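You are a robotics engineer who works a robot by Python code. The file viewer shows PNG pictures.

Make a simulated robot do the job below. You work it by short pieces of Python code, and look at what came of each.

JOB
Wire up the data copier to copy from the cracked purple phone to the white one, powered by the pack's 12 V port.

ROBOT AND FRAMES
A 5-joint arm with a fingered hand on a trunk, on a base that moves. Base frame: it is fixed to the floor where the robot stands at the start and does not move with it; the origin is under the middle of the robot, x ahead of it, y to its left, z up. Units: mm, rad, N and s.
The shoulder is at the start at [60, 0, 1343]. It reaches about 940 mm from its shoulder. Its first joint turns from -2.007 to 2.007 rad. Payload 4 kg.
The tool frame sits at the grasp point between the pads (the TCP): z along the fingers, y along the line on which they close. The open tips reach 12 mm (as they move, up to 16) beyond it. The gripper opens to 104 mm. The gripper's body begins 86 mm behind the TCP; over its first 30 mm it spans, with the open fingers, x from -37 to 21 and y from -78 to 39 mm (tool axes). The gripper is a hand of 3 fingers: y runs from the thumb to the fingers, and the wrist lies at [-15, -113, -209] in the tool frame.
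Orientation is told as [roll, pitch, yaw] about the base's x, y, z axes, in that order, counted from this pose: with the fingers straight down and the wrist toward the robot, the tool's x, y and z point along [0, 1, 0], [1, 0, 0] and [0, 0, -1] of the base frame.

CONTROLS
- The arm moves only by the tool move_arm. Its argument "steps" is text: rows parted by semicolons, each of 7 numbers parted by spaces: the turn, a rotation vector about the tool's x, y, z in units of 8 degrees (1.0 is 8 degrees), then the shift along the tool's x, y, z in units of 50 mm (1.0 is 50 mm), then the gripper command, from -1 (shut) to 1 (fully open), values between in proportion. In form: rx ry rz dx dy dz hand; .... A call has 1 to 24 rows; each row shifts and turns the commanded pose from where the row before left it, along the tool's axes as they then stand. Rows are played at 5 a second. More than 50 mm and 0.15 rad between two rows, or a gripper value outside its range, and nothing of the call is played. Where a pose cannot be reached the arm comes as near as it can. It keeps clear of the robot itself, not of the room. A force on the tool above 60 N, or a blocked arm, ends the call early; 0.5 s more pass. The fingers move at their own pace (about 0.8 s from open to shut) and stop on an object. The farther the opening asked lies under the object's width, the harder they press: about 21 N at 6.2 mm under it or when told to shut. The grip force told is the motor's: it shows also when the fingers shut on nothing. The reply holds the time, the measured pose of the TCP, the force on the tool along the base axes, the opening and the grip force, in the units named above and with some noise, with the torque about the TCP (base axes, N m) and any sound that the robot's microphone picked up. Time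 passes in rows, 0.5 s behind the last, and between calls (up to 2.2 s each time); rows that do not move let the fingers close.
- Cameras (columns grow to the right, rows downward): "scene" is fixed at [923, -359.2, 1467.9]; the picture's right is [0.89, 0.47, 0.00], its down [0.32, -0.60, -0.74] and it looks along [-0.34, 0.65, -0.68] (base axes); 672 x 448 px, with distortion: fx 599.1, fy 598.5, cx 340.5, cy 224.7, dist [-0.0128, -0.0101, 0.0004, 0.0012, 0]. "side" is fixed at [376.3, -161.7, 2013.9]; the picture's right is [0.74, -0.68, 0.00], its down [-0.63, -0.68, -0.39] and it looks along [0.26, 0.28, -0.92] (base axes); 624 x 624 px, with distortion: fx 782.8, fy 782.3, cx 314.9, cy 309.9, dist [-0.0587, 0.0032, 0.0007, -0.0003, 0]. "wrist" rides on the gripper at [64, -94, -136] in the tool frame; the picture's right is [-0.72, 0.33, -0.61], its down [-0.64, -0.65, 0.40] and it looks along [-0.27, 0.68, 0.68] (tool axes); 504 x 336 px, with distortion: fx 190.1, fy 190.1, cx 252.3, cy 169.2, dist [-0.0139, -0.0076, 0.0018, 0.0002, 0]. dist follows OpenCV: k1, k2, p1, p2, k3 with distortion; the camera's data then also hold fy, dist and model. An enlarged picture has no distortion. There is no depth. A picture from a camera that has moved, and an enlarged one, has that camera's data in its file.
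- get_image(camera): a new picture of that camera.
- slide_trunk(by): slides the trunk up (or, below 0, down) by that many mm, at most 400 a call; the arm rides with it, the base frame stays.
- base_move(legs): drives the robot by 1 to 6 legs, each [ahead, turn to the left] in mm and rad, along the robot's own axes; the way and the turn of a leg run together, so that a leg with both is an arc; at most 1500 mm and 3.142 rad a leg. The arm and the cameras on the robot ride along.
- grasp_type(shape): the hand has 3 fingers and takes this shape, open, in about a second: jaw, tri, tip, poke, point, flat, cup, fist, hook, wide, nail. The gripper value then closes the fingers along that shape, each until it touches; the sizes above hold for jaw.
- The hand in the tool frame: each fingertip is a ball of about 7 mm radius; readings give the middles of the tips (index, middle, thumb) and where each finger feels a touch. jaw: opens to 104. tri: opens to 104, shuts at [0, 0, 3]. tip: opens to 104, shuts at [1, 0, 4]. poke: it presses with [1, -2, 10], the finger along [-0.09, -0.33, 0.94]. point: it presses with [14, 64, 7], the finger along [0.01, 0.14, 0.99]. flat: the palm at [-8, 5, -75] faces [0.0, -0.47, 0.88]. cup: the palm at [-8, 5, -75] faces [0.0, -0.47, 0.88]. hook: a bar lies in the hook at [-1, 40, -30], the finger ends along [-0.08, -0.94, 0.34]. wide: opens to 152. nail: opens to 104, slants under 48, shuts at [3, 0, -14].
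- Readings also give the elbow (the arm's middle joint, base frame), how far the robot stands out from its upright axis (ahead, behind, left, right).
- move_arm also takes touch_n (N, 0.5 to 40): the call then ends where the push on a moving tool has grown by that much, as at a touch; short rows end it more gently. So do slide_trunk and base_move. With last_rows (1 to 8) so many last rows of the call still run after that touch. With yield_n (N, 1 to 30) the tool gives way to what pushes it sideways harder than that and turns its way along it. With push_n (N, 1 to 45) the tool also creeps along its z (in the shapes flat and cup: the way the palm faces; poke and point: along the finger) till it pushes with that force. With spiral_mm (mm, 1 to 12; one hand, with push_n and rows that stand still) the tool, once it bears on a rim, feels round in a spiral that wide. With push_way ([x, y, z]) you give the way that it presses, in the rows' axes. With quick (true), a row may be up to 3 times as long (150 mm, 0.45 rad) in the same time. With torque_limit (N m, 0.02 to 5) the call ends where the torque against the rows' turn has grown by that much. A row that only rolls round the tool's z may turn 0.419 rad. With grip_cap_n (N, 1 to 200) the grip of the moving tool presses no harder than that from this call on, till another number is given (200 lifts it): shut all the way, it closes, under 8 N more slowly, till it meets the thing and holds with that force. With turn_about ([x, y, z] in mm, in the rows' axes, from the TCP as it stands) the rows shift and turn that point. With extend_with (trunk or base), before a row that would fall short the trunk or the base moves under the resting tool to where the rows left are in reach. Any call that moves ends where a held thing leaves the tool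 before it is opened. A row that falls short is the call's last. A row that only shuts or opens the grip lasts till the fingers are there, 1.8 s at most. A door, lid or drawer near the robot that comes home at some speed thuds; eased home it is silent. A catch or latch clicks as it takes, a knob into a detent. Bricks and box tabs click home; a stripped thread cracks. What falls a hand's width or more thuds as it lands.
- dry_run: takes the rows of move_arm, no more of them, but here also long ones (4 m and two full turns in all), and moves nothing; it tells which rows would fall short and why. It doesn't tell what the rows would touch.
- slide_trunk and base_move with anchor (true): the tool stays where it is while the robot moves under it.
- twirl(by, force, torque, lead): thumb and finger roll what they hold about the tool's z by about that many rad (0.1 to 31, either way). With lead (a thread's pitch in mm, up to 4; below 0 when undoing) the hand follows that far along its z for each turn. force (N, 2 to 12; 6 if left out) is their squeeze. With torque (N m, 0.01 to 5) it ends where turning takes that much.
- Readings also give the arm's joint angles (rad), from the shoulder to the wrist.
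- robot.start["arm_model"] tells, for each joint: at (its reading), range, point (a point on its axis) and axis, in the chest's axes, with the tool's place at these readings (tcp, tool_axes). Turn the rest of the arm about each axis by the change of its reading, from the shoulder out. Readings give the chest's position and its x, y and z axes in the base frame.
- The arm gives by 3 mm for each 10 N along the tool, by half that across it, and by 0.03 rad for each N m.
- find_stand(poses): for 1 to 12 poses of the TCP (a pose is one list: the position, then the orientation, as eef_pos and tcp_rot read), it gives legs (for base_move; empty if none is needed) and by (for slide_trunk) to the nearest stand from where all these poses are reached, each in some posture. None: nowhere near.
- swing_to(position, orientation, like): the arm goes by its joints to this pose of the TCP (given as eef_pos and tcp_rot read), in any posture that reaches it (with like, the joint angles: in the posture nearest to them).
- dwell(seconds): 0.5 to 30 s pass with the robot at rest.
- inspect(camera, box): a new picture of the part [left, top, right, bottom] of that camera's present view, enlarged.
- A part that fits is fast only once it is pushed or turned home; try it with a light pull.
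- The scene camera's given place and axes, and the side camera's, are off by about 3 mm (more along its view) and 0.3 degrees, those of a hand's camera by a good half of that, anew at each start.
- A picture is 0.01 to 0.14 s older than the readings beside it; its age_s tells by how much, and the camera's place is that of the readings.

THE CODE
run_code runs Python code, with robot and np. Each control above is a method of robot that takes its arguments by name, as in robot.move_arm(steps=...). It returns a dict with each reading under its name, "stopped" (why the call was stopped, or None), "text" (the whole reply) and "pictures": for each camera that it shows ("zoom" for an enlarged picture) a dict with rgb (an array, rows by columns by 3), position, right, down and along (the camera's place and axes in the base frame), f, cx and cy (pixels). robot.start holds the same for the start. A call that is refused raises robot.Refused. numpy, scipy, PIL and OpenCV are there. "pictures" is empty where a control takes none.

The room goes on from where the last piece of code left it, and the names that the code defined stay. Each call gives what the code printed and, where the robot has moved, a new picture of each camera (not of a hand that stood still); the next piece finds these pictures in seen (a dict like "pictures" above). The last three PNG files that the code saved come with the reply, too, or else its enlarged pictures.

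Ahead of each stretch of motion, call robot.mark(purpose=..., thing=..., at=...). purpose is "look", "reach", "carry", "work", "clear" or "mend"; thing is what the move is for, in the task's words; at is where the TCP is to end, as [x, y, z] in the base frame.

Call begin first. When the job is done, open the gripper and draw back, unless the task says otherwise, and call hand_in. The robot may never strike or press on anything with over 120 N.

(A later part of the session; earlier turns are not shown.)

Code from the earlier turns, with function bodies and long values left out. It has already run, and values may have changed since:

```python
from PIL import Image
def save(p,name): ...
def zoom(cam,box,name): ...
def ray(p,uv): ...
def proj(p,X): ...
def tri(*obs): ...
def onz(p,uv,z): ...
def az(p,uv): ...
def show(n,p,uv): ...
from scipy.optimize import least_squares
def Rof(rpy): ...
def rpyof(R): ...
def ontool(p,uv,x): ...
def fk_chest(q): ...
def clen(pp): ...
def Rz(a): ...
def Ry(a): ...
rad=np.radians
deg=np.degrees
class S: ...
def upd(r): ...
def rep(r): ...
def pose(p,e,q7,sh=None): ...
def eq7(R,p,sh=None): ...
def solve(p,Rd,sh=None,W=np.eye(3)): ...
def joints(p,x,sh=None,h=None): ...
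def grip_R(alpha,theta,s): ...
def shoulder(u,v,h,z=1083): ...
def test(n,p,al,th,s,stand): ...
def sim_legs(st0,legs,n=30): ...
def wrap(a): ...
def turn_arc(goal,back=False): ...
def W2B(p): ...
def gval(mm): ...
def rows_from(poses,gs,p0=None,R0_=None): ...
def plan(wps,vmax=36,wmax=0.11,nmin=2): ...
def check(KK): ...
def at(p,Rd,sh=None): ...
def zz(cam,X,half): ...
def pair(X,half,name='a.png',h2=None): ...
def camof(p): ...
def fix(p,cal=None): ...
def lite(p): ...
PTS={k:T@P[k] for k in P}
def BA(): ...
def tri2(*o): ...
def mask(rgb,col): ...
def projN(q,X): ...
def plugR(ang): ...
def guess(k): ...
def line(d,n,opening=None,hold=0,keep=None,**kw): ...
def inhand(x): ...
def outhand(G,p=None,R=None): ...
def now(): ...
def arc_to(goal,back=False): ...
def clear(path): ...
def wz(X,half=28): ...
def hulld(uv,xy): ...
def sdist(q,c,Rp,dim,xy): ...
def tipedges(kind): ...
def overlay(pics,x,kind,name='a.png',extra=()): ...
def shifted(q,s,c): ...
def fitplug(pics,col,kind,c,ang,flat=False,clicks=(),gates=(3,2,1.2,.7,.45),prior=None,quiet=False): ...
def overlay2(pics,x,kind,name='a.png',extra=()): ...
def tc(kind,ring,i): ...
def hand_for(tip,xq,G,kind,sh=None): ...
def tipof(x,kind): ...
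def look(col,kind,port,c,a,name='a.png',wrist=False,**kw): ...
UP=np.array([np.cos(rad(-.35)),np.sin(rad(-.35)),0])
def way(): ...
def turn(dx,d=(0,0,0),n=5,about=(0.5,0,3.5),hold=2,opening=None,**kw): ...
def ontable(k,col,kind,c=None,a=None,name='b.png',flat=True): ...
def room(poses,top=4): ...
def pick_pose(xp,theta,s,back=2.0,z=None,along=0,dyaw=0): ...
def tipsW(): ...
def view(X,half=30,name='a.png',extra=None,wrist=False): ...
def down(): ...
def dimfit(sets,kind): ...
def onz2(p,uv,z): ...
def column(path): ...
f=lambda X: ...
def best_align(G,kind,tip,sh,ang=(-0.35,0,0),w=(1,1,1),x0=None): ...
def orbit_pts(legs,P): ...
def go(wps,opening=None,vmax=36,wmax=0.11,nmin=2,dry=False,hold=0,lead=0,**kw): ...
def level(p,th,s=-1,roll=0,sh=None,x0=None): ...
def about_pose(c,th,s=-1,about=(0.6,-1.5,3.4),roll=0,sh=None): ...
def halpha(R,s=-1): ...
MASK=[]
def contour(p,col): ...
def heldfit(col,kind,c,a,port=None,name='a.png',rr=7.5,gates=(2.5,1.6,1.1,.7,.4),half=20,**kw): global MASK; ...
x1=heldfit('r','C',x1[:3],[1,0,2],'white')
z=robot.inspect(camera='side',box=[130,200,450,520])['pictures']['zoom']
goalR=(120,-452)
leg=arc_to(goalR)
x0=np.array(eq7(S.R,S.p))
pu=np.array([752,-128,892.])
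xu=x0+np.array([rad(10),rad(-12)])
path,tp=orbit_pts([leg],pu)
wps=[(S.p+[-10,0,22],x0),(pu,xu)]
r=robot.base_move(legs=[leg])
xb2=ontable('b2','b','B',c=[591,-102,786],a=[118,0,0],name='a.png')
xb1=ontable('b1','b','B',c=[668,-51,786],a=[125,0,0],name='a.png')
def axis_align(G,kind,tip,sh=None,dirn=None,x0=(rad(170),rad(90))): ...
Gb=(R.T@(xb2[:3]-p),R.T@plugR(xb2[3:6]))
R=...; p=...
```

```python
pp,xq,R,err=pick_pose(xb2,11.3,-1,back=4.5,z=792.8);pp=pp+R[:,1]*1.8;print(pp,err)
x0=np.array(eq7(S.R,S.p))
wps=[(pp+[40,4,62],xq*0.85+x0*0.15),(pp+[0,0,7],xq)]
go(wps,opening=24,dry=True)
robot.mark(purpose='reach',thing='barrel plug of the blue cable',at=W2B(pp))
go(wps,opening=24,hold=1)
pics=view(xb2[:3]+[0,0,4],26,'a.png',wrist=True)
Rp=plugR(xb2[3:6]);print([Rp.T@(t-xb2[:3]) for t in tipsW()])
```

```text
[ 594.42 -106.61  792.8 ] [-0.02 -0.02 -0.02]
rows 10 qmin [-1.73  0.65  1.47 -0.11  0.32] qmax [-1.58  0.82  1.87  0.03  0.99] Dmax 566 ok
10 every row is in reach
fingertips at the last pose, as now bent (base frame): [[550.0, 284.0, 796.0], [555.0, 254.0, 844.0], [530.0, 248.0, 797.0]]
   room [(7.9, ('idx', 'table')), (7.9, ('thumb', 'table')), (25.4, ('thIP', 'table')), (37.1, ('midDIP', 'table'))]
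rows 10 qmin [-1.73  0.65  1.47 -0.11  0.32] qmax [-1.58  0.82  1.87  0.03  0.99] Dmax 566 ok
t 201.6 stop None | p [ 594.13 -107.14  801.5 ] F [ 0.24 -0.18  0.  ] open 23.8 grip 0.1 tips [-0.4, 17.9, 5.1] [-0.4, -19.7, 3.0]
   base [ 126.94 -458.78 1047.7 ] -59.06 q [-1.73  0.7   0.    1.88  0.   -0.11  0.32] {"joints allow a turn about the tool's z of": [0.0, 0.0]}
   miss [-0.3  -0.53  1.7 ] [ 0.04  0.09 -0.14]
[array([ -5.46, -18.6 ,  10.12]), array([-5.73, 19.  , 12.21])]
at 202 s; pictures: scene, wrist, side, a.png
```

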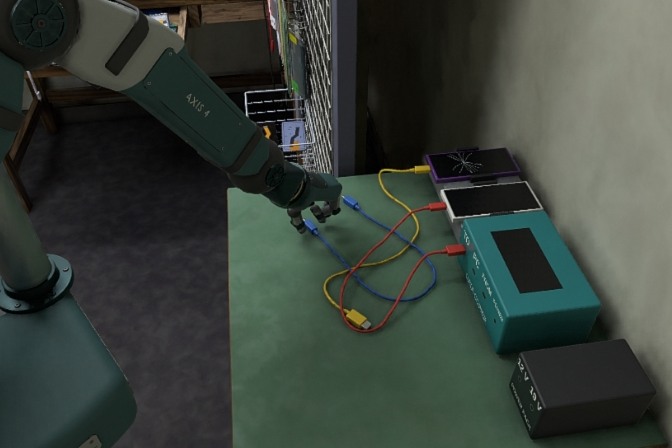

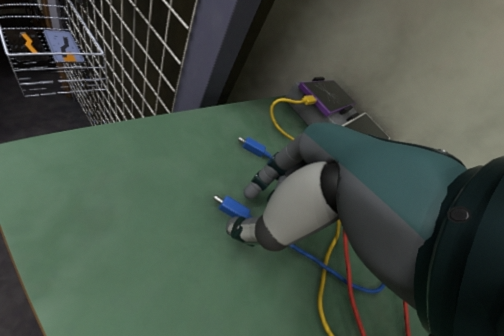

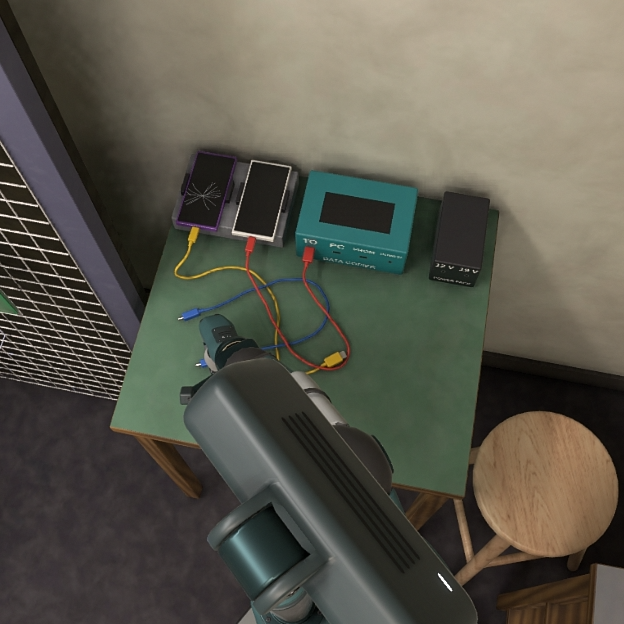

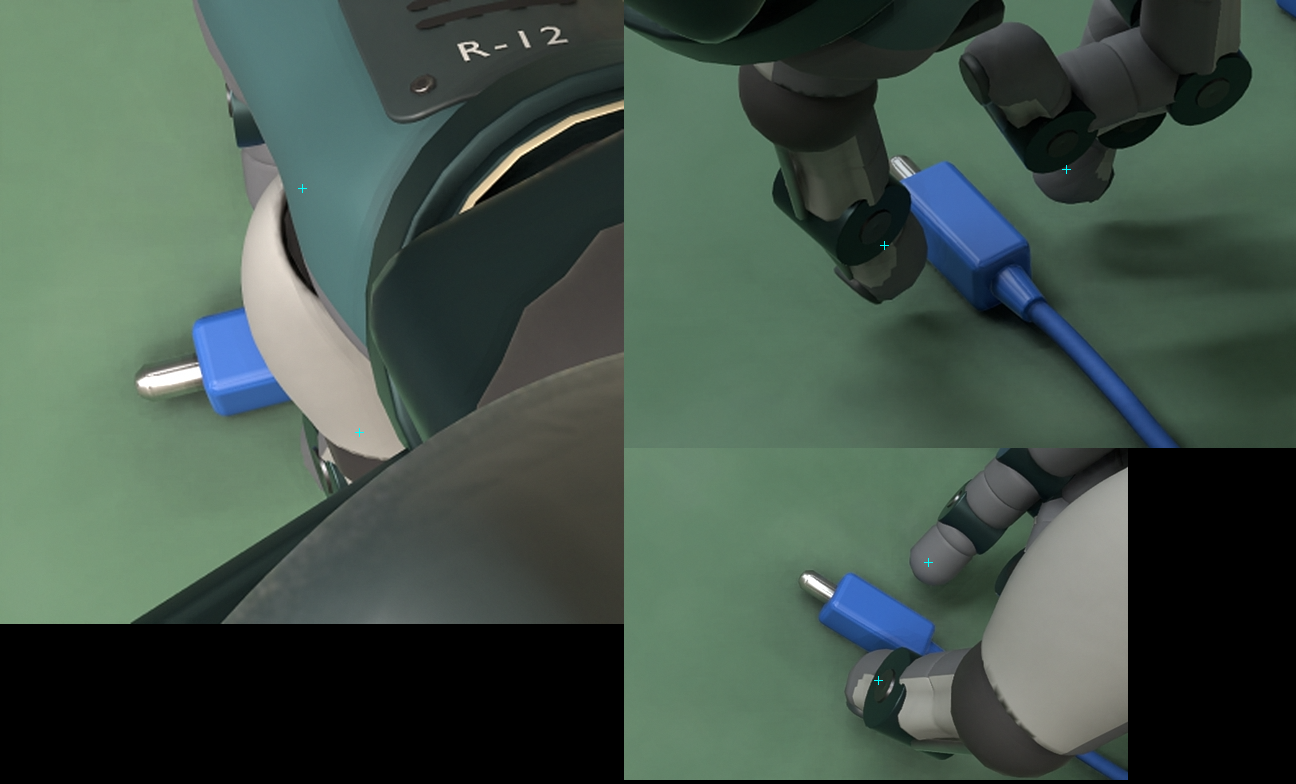

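```python
line(Rp@np.array([0.6,-0.3,-7.0]),2,hold=2,push_n=1.5,push_way=down())
line((0,0,0),1,opening=0,hold=3,grip_cap_n=24)
print(tipsW())
x1=heldfit('b','B',xb2[:3],xb2[3:6],prior=lambda x_:np.r_[(x_[2]-786.3)*2,x_[4]*.5,x_[5]*.3])
```

```text
t 202.7 stop None | p [ 592.88 -106.97  791.9 ] F [ 1.93 -0.92  2.9 ] open 23.8 grip 0.1 tips [-0.4, 17.9, 5.1] [-0.4, -19.7, 3.0]
   base [ 126.82 -458.94 1047.7 ] -59.06 q [-1.74  0.72  0.    1.87  0.   -0.12  0.32] {'mean force': [0.32, -0.36, 1.36], 'touch': [[-4.3, 19.2, 11.7], None, [-5.4, -21.9, 10.9]], "joints allow a turn about the tool's z of": [0.0, 0.0]}
   went [-1.24  0.17 -9.6 ]
t 204.0 stop None | p [ 592.13 -107.16  792.6 ] F [-1.88  0.14  2.6 ] open 6.5 grip 20.8 tips [2.4, 7.7, 3.4] [-0.4, -11.8, 2.7]
   base [ 126.58 -458.77 1047.7 ] -59.05 q [-1.74  0.72  0.    1.87  0.   -0.12  0.32] {'mean force': [0.24, 0.6, 3.06], 'touch': [[0.8, 4.1, 3.8], None, [-1.5, -8.0, 3.3]], "joints allow a turn about the tool's z of": [0.0, 0.0]}
   went [-0.76 -0.19  0.7 ]
[array([ 597.75, -101.09,  789.74]), array([ 581.44, -112.16,  789.87])]
c [ 589.33 -102.24  786.76] yaw/pitch/roll [123.81   1.55   3.97] wrist shift [1.42 0.1 ] n [133, 115, 106] rms 0.14
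balls in plug [array([-3.65, -7.41,  3.6 ]), array([-3.76, 12.27,  2.38])] hand alpha 115.7
at 204 s; pictures: scene, wrist, side, a.png
```

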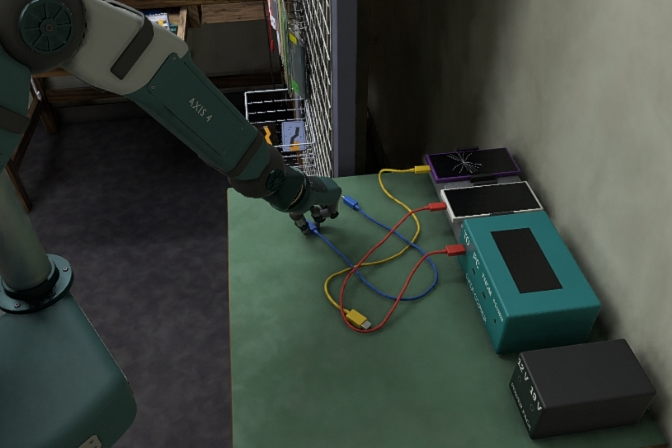

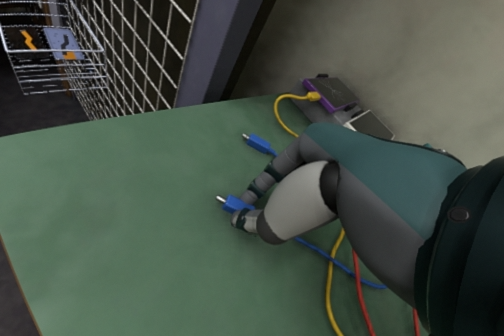

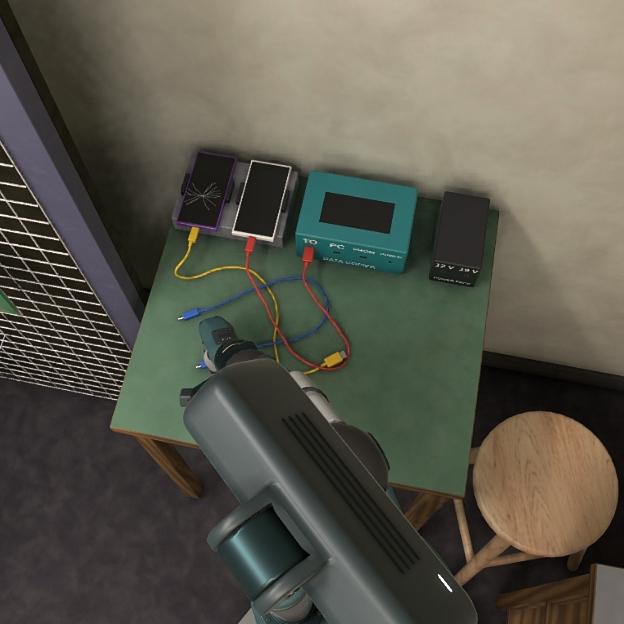

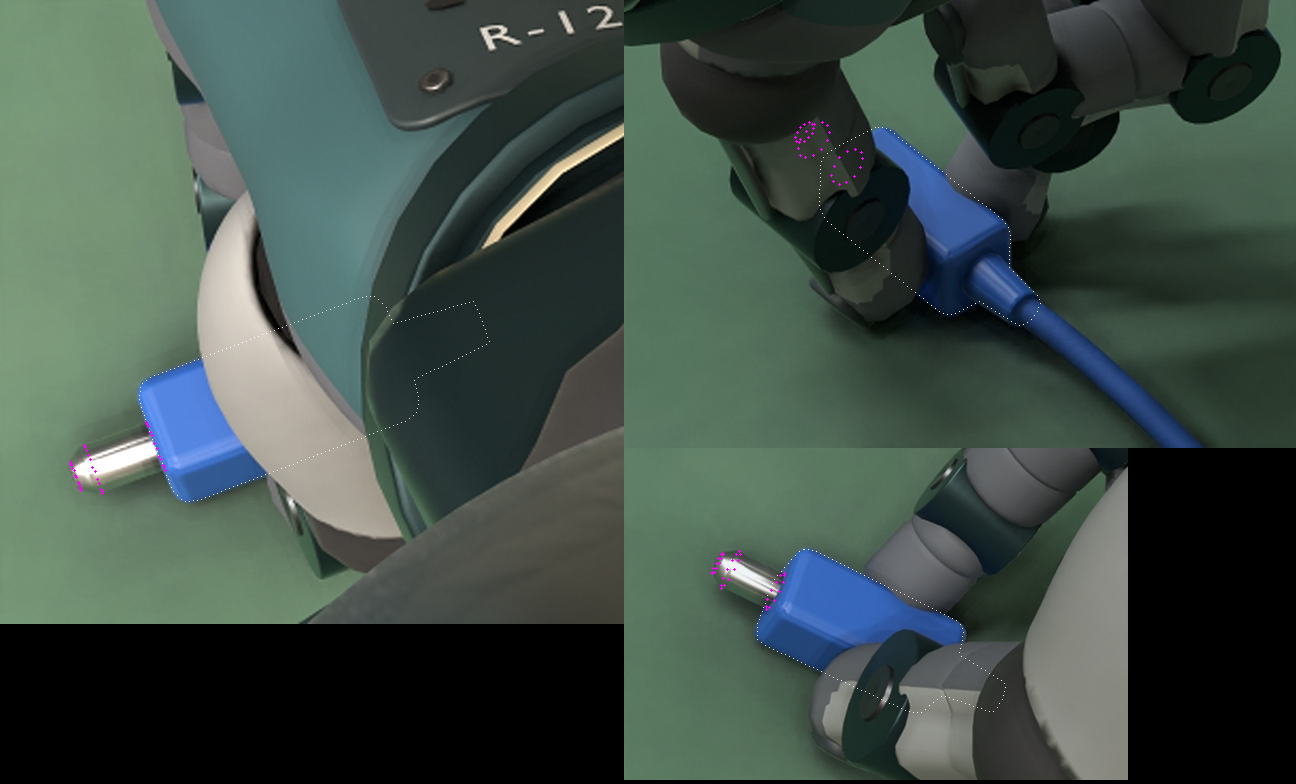

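```python
G=inhand(x1)
p,xq,R,e=axis_align(G,'B',PTS['POWER']-UP*35);print(p,deg(xq),outhand(G,p,R)[1])
x0=np.array(eq7(S.R,S.p))
wps=[(S.p+[2,-6,22],x0),(np.array([622,-215,848.]),x0*.55+xq*.45),(np.array([685,-335,843.]),x0*.1+xq*.9),(p,xq)]
go(wps,dry=True,vmax=28)
robot.mark(purpose='carry',thing='barrel plug of the blue cable to POWER',at=W2B(p))
go(wps,vmax=28,hold=1)
c,a=outhand(G);print(c,a)
x1=heldfit('b','B',c,a,'POWER')
```

```text
[ 747.14 -371.48  830.69] [177.14 113.4 ] [np.float64(-0.35000000328063136), np.float64(-1.0636283743563034e-09), np.float64(42.728147958979925)]
rows 24 qmin [-1.73  0.55  1.47 -0.11  0.32] qmax [-1.22  0.79  1.92  0.84  1.98] Dmax 566 ok
24 every row is in reach
fingertips at the last pose, as now bent (base frame): [[826.0, 141.0, 821.0], [825.0, 113.0, 872.0], [817.0, 154.0, 834.0]]
   room [(27.6, ('idx', 'table')), (30.7, ('thumb', 'table')), (45.1, ('midPIP', 'table')), (48.3, ('thIP', 'table'))]
rows 24 qmin [-1.73  0.55  1.47 -0.11  0.32] qmax [-1.22  0.79  1.92  0.84  1.98] Dmax 566 ok
t 209.8 stop None | p [ 748.55 -371.3   829.8 ] F [-0.48 -0.14  0.  ] open 7.4 grip 9.4 tips [1.6, 9.0, 3.8] [0.3, -13.2, 2.6]
   base [ 126.94 -458.78 1047.7 ] -59.06 q [-1.22  0.79  0.    1.47  0.    0.83  1.99] {'touch': [[1.3, 5.7, 3.9], None, [0.0, -7.6, 3.0]], "joints allow a turn about the tool's z of": [0.0, 0.0]}
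   miss [ 1.41  0.18 -0.89] [ 0.15 -0.2  -0.51]
[ 754.1  -367.94  824.9 ] [np.float64(-0.8644347370213789), np.float64(0.1993214765614003), np.float64(42.879897595269746)]
c [ 753.48 -366.76  827.24] yaw/pitch/roll [-4.19 -4.14 39.99] wrist shift [ 0.57 -1.65] n [138, 0, 108] rms 0.11
balls in plug [array([ -2.89, -11.49,   1.62]), array([-3.33, 10.77,  2.05])] hand alpha -11.0
tip - port [-34.28   0.    -0.18]
at 210 s; pictures: scene, wrist, side, a.png
```

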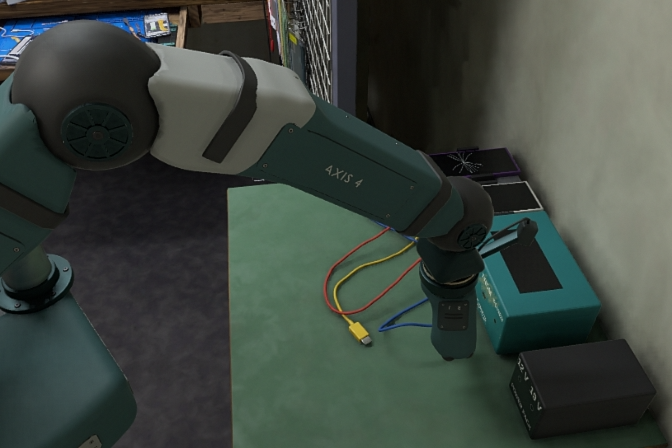

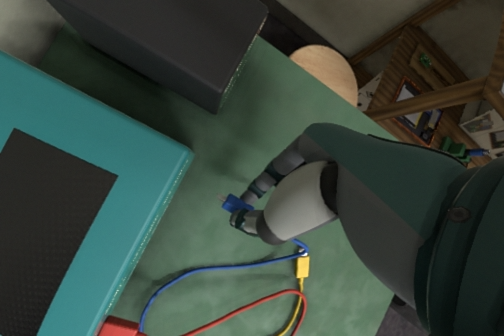

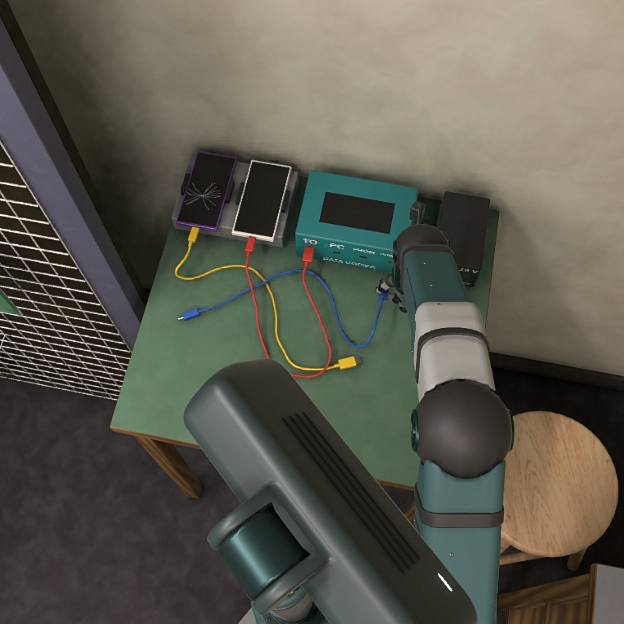

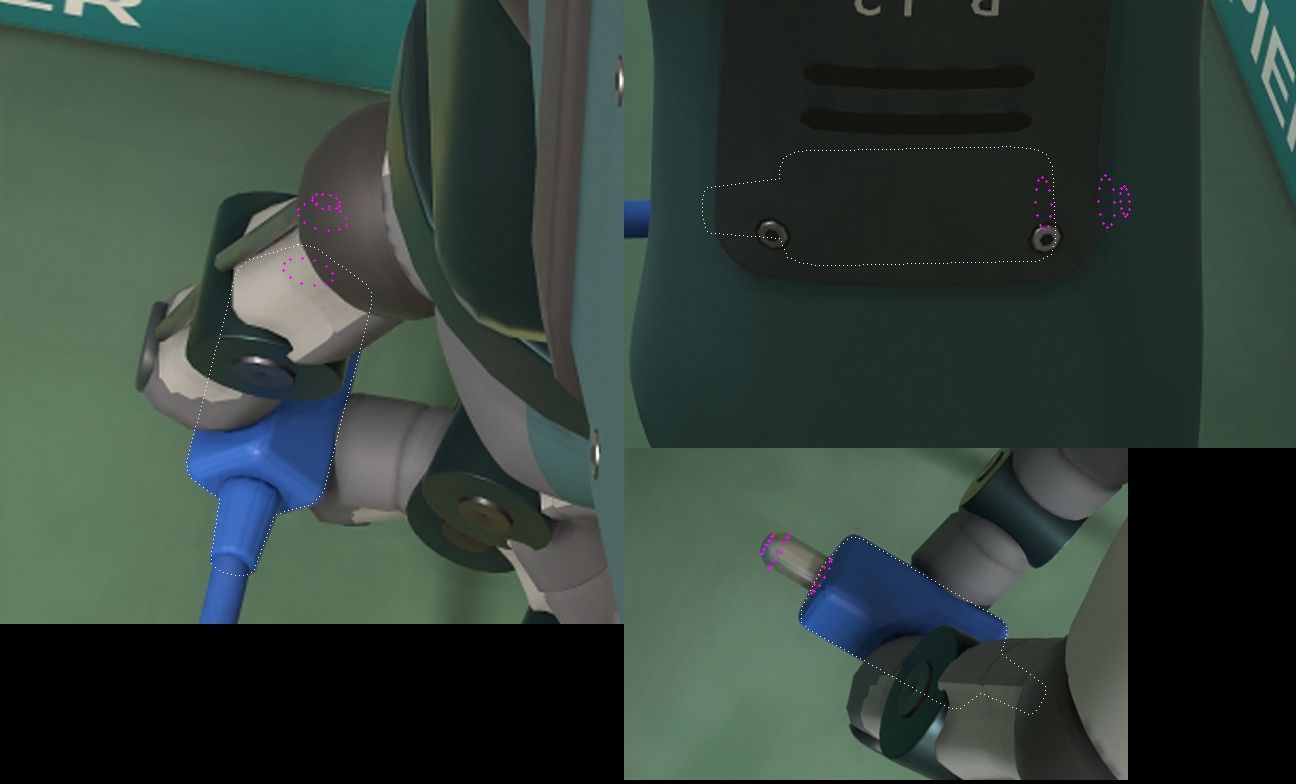

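```python
Rp=plugR(x1[3:6]);ct=x1[:3]-Rp[:,0]*42
a_,b_=pair(ct,22,'a.png')
def cordpts(p,col='b'):
    im=p['rgb'].astype(int);m=(im[...,2]>im[...,0]+35)&(im[...,2]>im[...,1]+15);return m
ma,mb=cordpts(a_),cordpts(b_)
A=np.array([(np.nonzero(ma[y])[0].mean(),y) for y in range(0,624,2) if 20<ma[y].sum()<60])
B=np.array([(x_,np.nonzero(mb[:,x_])[0].mean()) for x_ in range(0,672,2) if 15<mb[:,x_].sum()<50])
qb=fix(b_)
for uv in A[::12]:
    zs=np.arange(790,840,0.1);o,d=ray(fix(a_),uv);P=o+d*((zs-o[2])/d[2])[:,None];U=projN(qb,P)
    e=np.abs(U[:,1]-np.interp(U[:,0],B[:,0],B[:,1],left=1e4,right=1e4));i=e.argmin()
    if e[i]<2: print(P[i].round(1),'in plug axes',(plugR([x1[3],x1[4],0]).T@(P[i]-x1[:3])).round(1))
```

```text
[ 721.9 -364.5  828.6] in plug axes [-31.7  -0.1  -0.9]
[ 718.5 -364.3  829.1] in plug axes [-35.1  -0.1  -0.7]
[ 715.2 -364.   829.6] in plug axes [-38.5  -0.1  -0.4]
[ 711.7 -363.7  830.4] in plug axes [-42.    0.    0.1]
[ 708.2 -363.5  831.4] in plug axes [-45.6  -0.    0.9]
at 210 s; pictures: a.png
```

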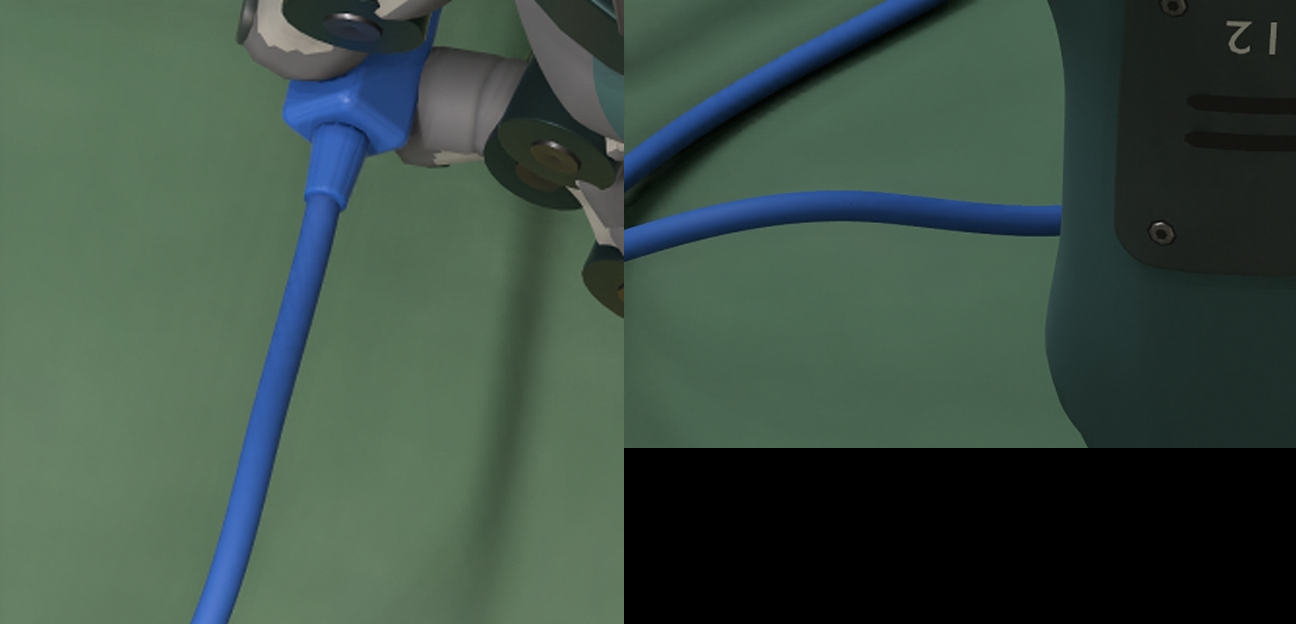

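```python
x1[2]-=0.6;x1[0]+=0.25;G=inhand(x1)
d=PTS['POWER']-UP*3.5-tipof(x1,'B');print(d)
robot.mark(purpose='work',thing='barrel plug of the blue cable into POWER',at=W2B(S.p+d+UP*12))
line(d,3,hold=0)
line(UP*9,4,hold=0,touch_n=4)
c,a=outhand(G);print(c,a)
x2=heldfit('b','B',c,a,'POWER',prior=lambda x_:np.r_[(x_[6:8]-np.array([.8,-1.3]))*1.5,(x_[5]-40)*.3])
```

```text
[30.53  0.02  0.78]
t 211.0 stop None | p [ 777.89 -370.93  830.9 ] F [ 0.32 -0.24 -0.2 ] open 7.4 grip 9.5 tips [1.6, 9.0, 3.8] [0.3, -13.2, 2.6]
   base [ 126.88 -458.86 1047.7 ] -59.06 q [-1.21  0.87  0.    1.31  0.    0.91  1.98] {'touch': [[0.5, 4.6, 3.9], None, [0.7, -7.0, 2.7]], "joints allow a turn about the tool's z of": [0.0, 0.0]}
   went [29.34  0.37  1.1 ]
t 212.7 stop stopped in row 4: the force on the tool changed by as much as was asked; the commanded pose now lies on the row's line, as far along as the tool got | p [ 785.82 -372.8   832.  ] F [-3.33 -0.65 -0.6 ] open 7.0 grip 16.8 tips [1.6, 9.0, 3.8] [0.2, -12.1, 1.8]
   base [ 126.66 -458.82 1047.7 ] -59.06 q [-1.21  0.89  0.    1.27  0.    0.93  1.97] {'touch': [[0.7, 5.3, 4.3], None, [0.5, -6.8, 3.1]], "joints allow a turn about the tool's z of": [0.0, 0.0], 'stopped in row 4': "the force on the tool changed by as much as was asked; the commanded pose now lies on the row's line, as far along as the tool got"}
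   went [ 7.94 -1.87  1.1 ]
[ 790.99 -368.26  828.83] [np.float64(-4.091018974418852), np.float64(-4.160517868386823), np.float64(39.8209589694156)]
c [ 789.4  -367.17  830.41] yaw/pitch/roll [-2.73 -4.26 38.47] wrist shift [ 0.44 -2.32] n [141, 8, 102] rms 0.17
balls in plug [array([ -1.66, -12.82,   1.23]), array([-2.05,  8.34,  2.97])] hand alpha -10.9
tip - port [1.67 0.17 2.95]
at 213 s; pictures: scene, wrist, side, a.png
```

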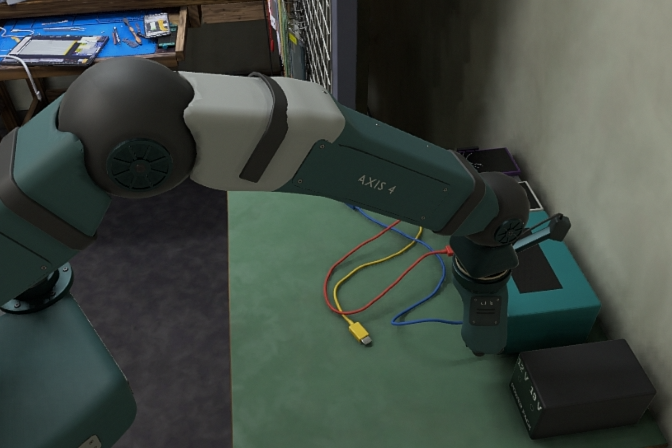

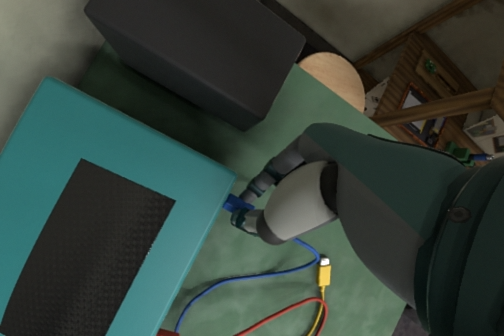

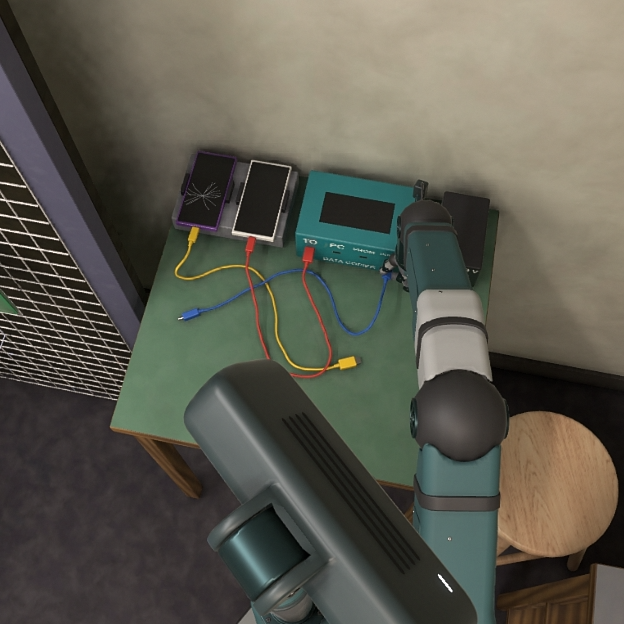

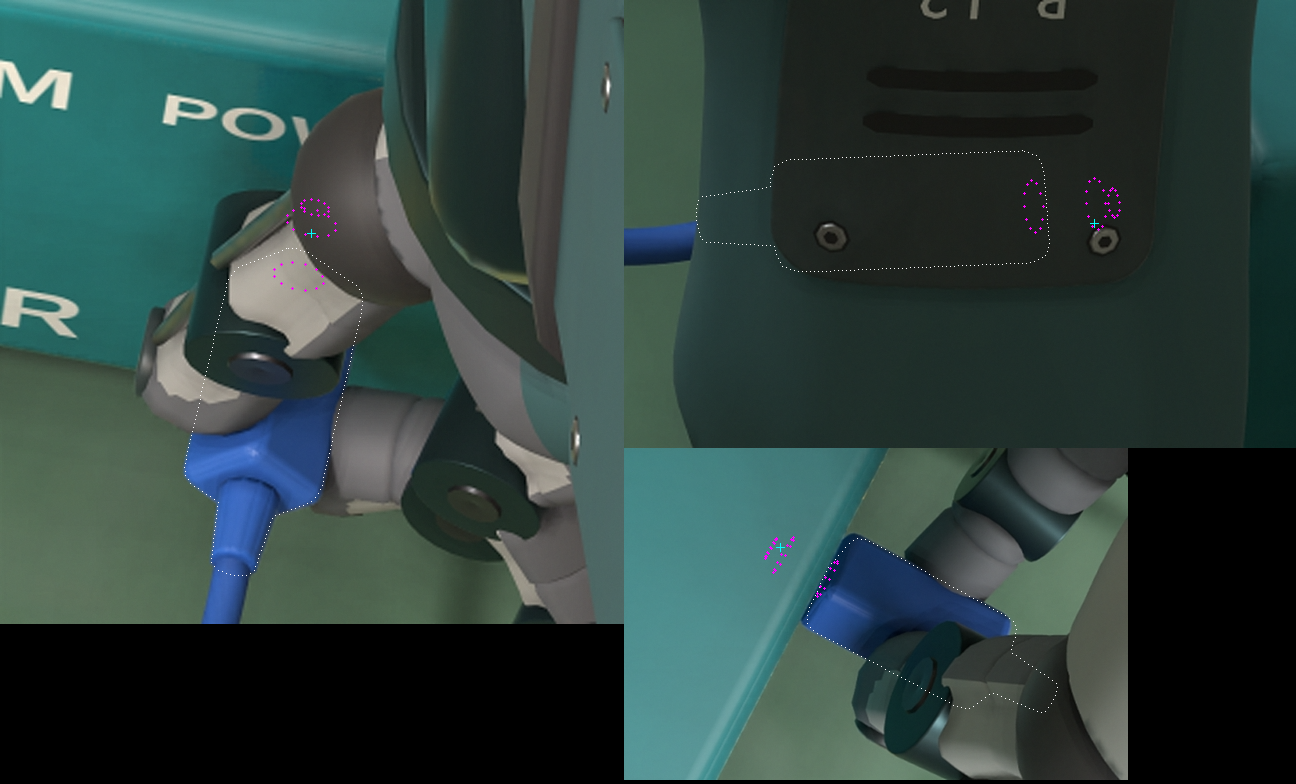

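```python
def bfit(c,a,port,name='a.png'):
    global MASK
    c=np.array(c,float);pics=[zz('side',c,20),zz('scene',c-[10,0,0],18),wz(c+[4,0,0],26)]
    mb=cordpts(pics[1]);Rp=plugR(a);u0=proj(fix(pics[1]),c-Rp[:,0]*31)
    cols=[x_ for x_ in range(int(u0[0])-40,int(u0[0])+6) if 0<=x_<672 and 20<mb[max(0,int(u0[1])-60):int(u0[1])+60,x_].sum()<48]
    cl=[]
    if cols:
        x_=max(cols)-2;y0=max(0,int(u0[1])-60);uv=np.array([x_,y0+np.nonzero(mb[y0:y0+120,x_])[0].mean()]);cl=uv
    al=Rp[:,0]@(np.mean(tipsW(),0)-c);MASK=[(c+Rp@[al,sg*5,2],7.5) for sg in (1,-1)]
    qb=fix(pics[1])
    def prior(x_):
        e=[*((x_[6:8]-np.array([.8,-1.3]))*.7),(x_[5]-a[2])*.2]
        if len(cl):
            R_=plugR(x_[3:6]);U=projN(qb,np.array([x_[:3]-R_[:,0]*t for t in (40,24)]));e+=[(np.interp(cl[0],U[:,0],U[:,1])-cl[1])/8.5]*40
        return np.array(e)
    x=fitplug([pics[0],pics[2]],'b','B',c,a,gates=(4,2.5,1.6,1.1,.7,.4),prior=prior);MASK=[]
    overlay2(pics,x,'B',name,extra=[PTS[port]]);print('cord px',cl,'tip - port',tipof(x,'B')-PTS[port]);return x
x2=bfit([791,-367.3,826.6],[-2.7,-4,39],'POWER')
```

```text
c [ 790.91 -367.34  827.46] yaw/pitch/roll [-2.46 -2.66 40.14] wrist shift [ 1.93 -1.04] n [142, 105] rms 0.14
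cord px [155.  219.5] tip - port [3.23 0.11 0.64]
at 213 s; pictures: a.png
```

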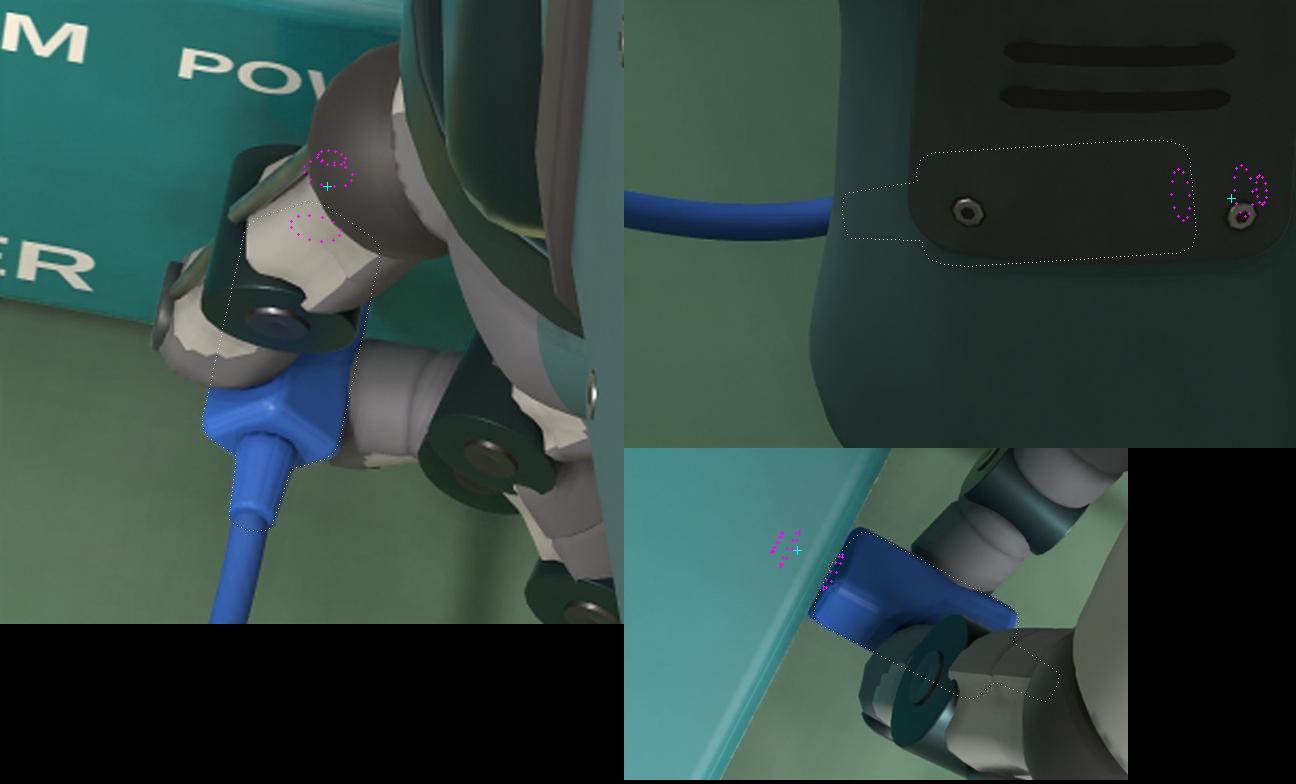

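```python
G=inhand(x2)
r=turn((0,0),d=(0,0,-0.8),n=2,hold=10,push_n=16,push_way=way(),grip_cap_n=200)
c,a=outhand(G)
x2=bfit(c,a,'POWER')
```

```text
turn [-0.  0.  0.] cam z 999.1
t 215.4 stop None | p [ 793.91 -371.43  830.5 ] F [-13.7   -2.08  -1.3 ] open 5.1 grip 21.6 tips [0.6, 10.1, 4.1] [-1.8, -10.3, 2.2]
   base [ 126.4  -459.01 1047.2 ] -59.06 q [-1.2   0.93  0.    1.21  0.    0.96  1.97] {'mean force': [-6.83, -7.4, -0.25], 'touch': [[1.0, 6.2, 3.9], None, [-0.6, -6.4, 1.5]], "joints allow a turn about the tool's z of": [0.0, 0.0], 'heard': 'snap'}
   went [ 8.09  1.37 -1.5 ] mean F [-9.89 -1.91 -0.25]
c [ 797.14 -368.37  826.3 ] yaw/pitch/roll [-0.41  0.79 39.8 ] wrist shift [-0.36 -1.89] n [140, 41] rms 0.11
cord px [160.  256.5] tip - port [ 9.5  -0.1   0.86]
at 215 s; pictures: scene, wrist, side, a.png
```

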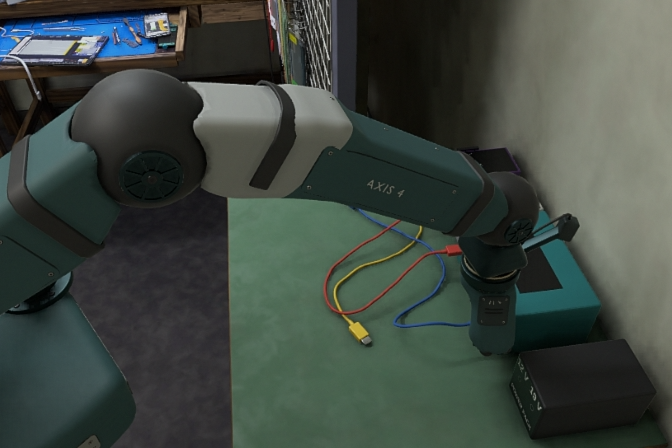

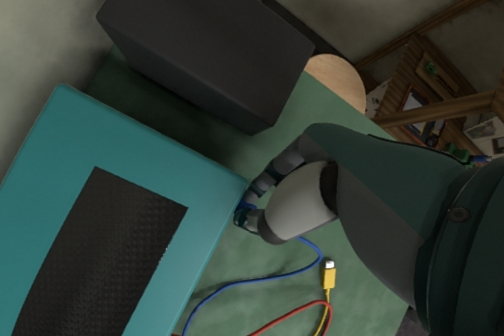

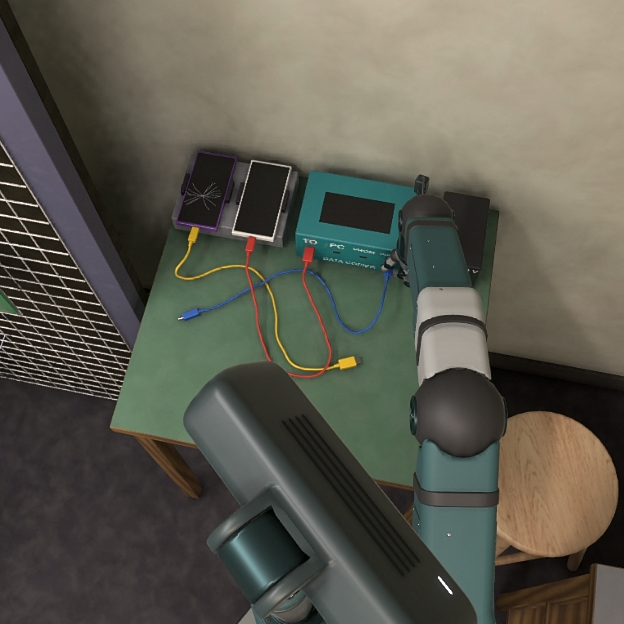

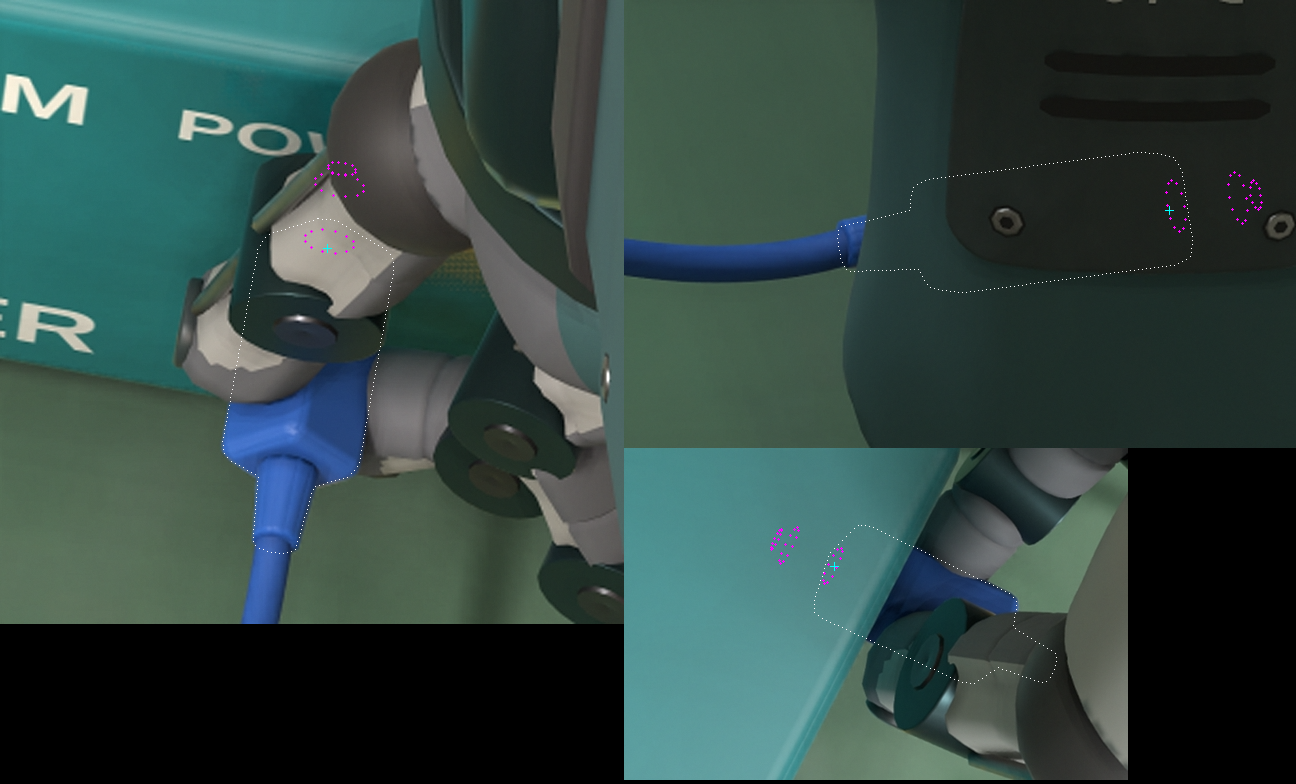

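```python
robot.mark(purpose='work',thing='light pull on the blue plug in POWER',at=W2B(S.p-UP*3))
r=turn((0,0),d=-UP*9.5,n=3,hold=3)
x2=bfit(x2[:3],x2[3:6],'POWER')
xb1=ontable('b1','b','B',c=xb1[:3],a=xb1[3:6],name='b.png')
```

```text
turn [-0.    0.    0.15] cam z 998.1
t 216.7 stop None | p [ 790.93 -371.59  830.6 ] F [ 2.86 -1.86 -1.2 ] open 5.8 grip 21.2 tips [0.9, 9.4, 3.9] [0.8, -10.9, 3.3]
   base [ 127.96 -458.91 1047.  ] -59.06 q [-1.21  0.91  0.    1.24  0.    0.95  1.97] {'mean force': [2.24, 0.84, -0.92], 'touch': [[1.0, 4.6, 3.9], None, [0.7, -6.8, 2.9]], "joints allow a turn about the tool's z of": [0.0, 0.0]}
   went [-2.98 -0.17  0.1 ] mean F [ 2.3  -0.65 -0.92]
c [ 796.77 -366.99  827.37] yaw/pitch/roll [-4.16 -0.75 39.69] wrist shift [ 0.78 -1.04] n [129, 29] rms 0.08
cord px [150.  209.5] tip - port [ 9.07 -0.22  1.31]
c [667.52 -51.16 786.57] yaw/pitch/roll [122.94   0.     0.  ] wrist shift [0. 0.] n [307, 73] rms 0.11
at 217 s; pictures: scene, wrist, side, a.png, b.png
```

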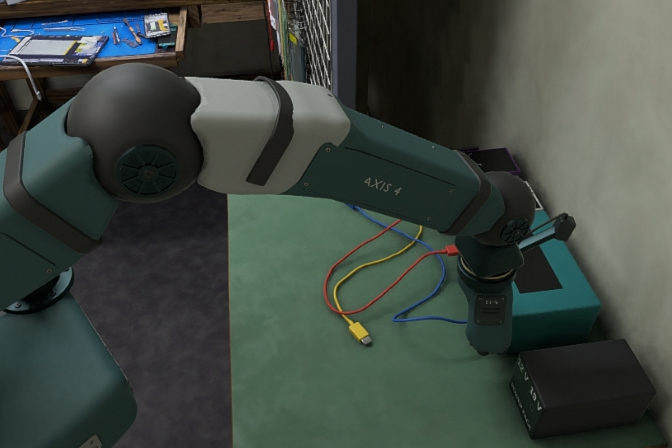

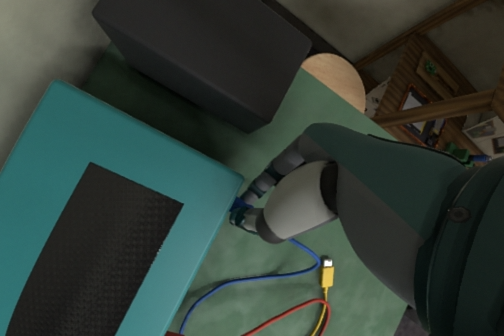

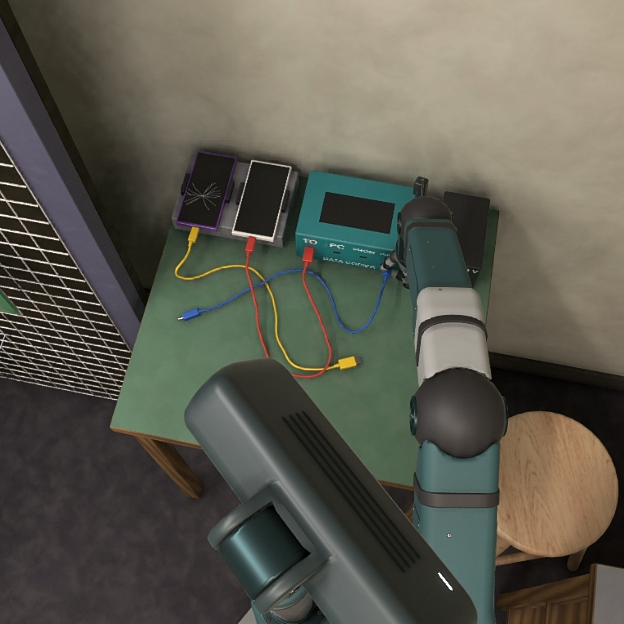

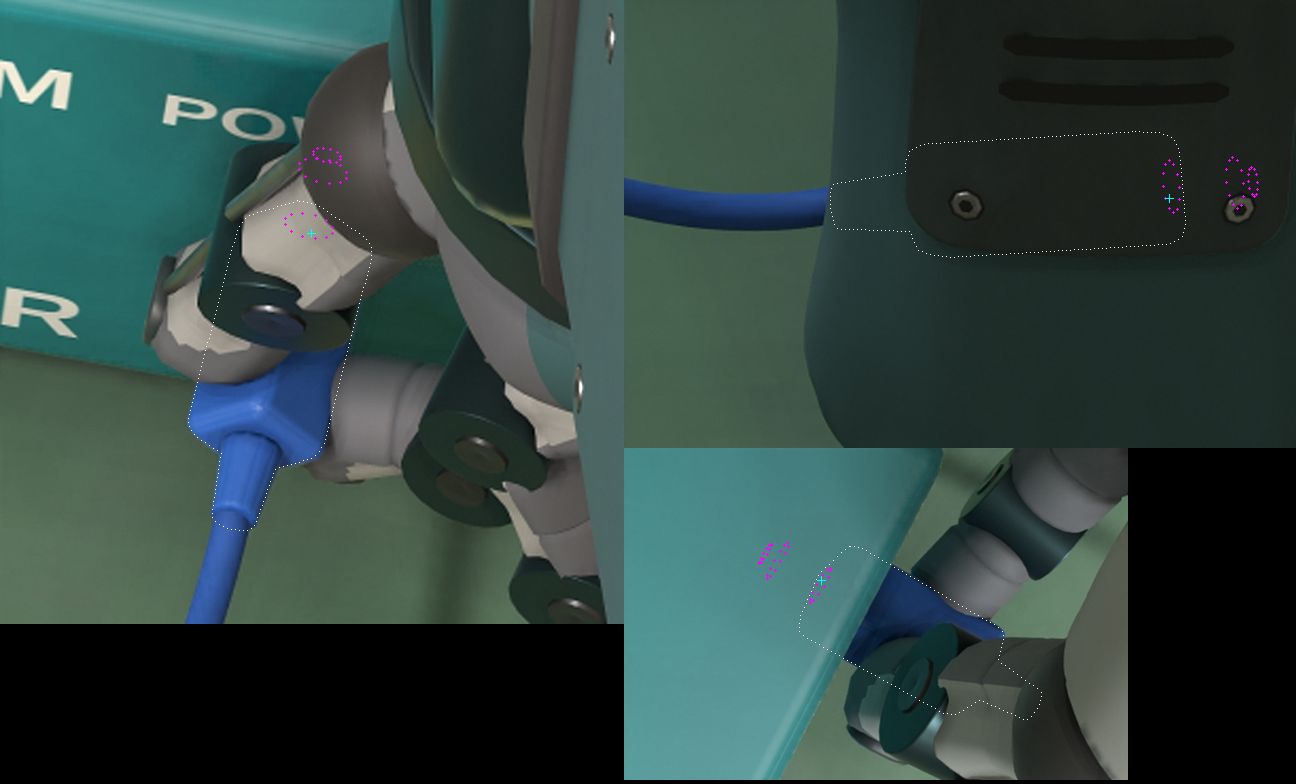

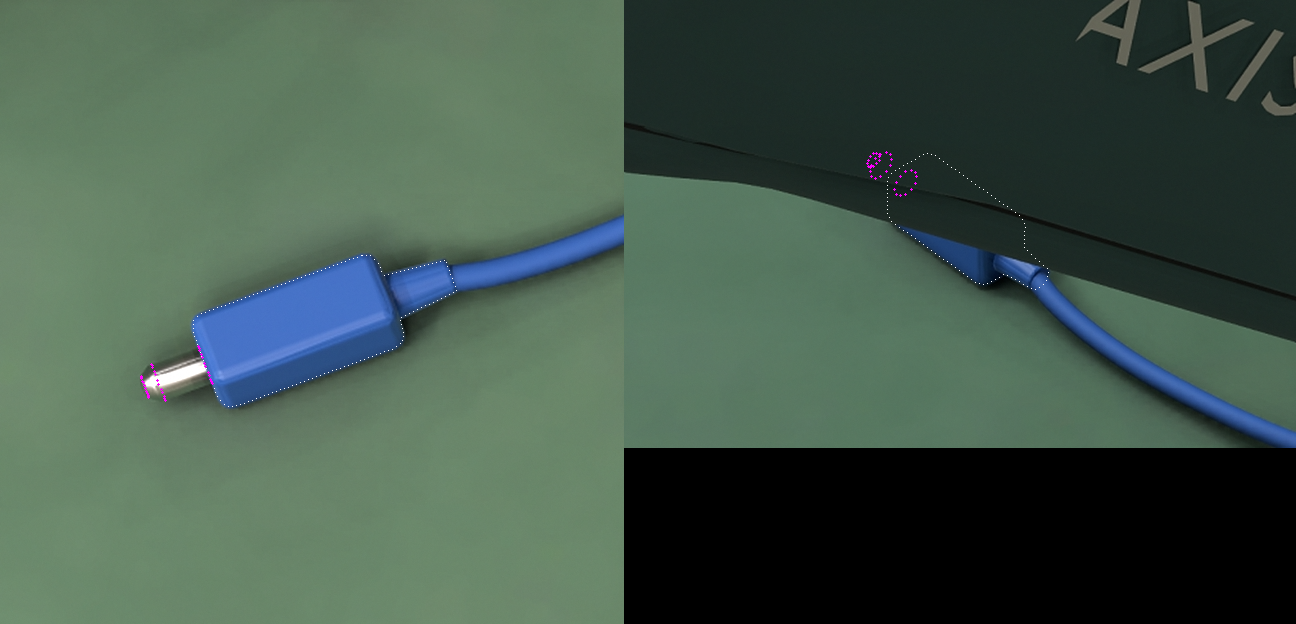

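```python
pp,xq,R,err=pick_pose(xb1,9,-1,back=5,z=792.8,dyaw=-4.5);pp=pp+R[:,1]*1.6;print(pp,err)
x0=np.array(eq7(S.R,S.p))
wps=[(S.p+[-9,-12,22],x0),(np.array([742,-345,886.]),x0*.9+xq*.1),(np.array([695,-190,880.]),x0*.4+xq*.6),(pp+[3,-8,42],xq),(pp+[0,0,7],xq)]
go(wps,opening=24,dry=True,lead=1,wmax=.13)
robot.mark(purpose='reach',thing='second barrel plug of the blue cable',at=W2B(pp))
go(wps,opening=24,lead=1,hold=1,wmax=.13)
pics=view(xb1[:3]+[0,0,4],26,'a.png',wrist=True)
Rp=plugR(xb1[3:6]);print([Rp.T@(t-xb1[:3]) for t in tipsW()])
pair(PTS['POWER']-UP*12,22,'b.png')
```

```text
[671.61 -55.79 792.8 ] [-0.2  -0.17 -0.19]
rows 22 qmin [-1.72  0.64  1.27  0.12  0.25] qmax [-1.19  0.9   1.6   0.95  1.97] Dmax 604 ok
23 every row is in reach
fingertips at the last pose, as now bent (base frame): [[575.0, 362.0, 796.0], [588.0, 343.0, 857.0], [566.0, 344.0, 797.0]]
   room [(7.8, ('thumb', 'table')), (7.9, ('idx', 'table')), (10.4, ('thIP', 'copier')), (10.6, ('thumb', 'copier'))]
rows 22 qmin [-1.72  0.64  1.27  0.12  0.25] qmax [-1.19  0.9   1.6   0.95  1.97] Dmax 604 ok
t 221.8 stop None | p [670.62 -55.06 797.9 ] F [-0.67  0.61  0.1 ] open 23.9 grip 0.1 tips [0.1, 18.9, 3.8] [0.1, -20.1, 3.0]
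   base [ 127.66 -458.82 1047.  ] -59.06 q [-1.72  0.9   0.    1.47  0.    0.12  0.25] {"joints allow a turn about the tool's z of": [0.0, 0.0]}
   miss [-0.99  0.73 -1.9 ] [-0.05  0.03  0.1 ]
[array([ -5.81, -19.37,   7.58]), array([-2.78, 19.51,  8.38])]
at 222 s; pictures: scene, wrist, side, a.png, b.png
```

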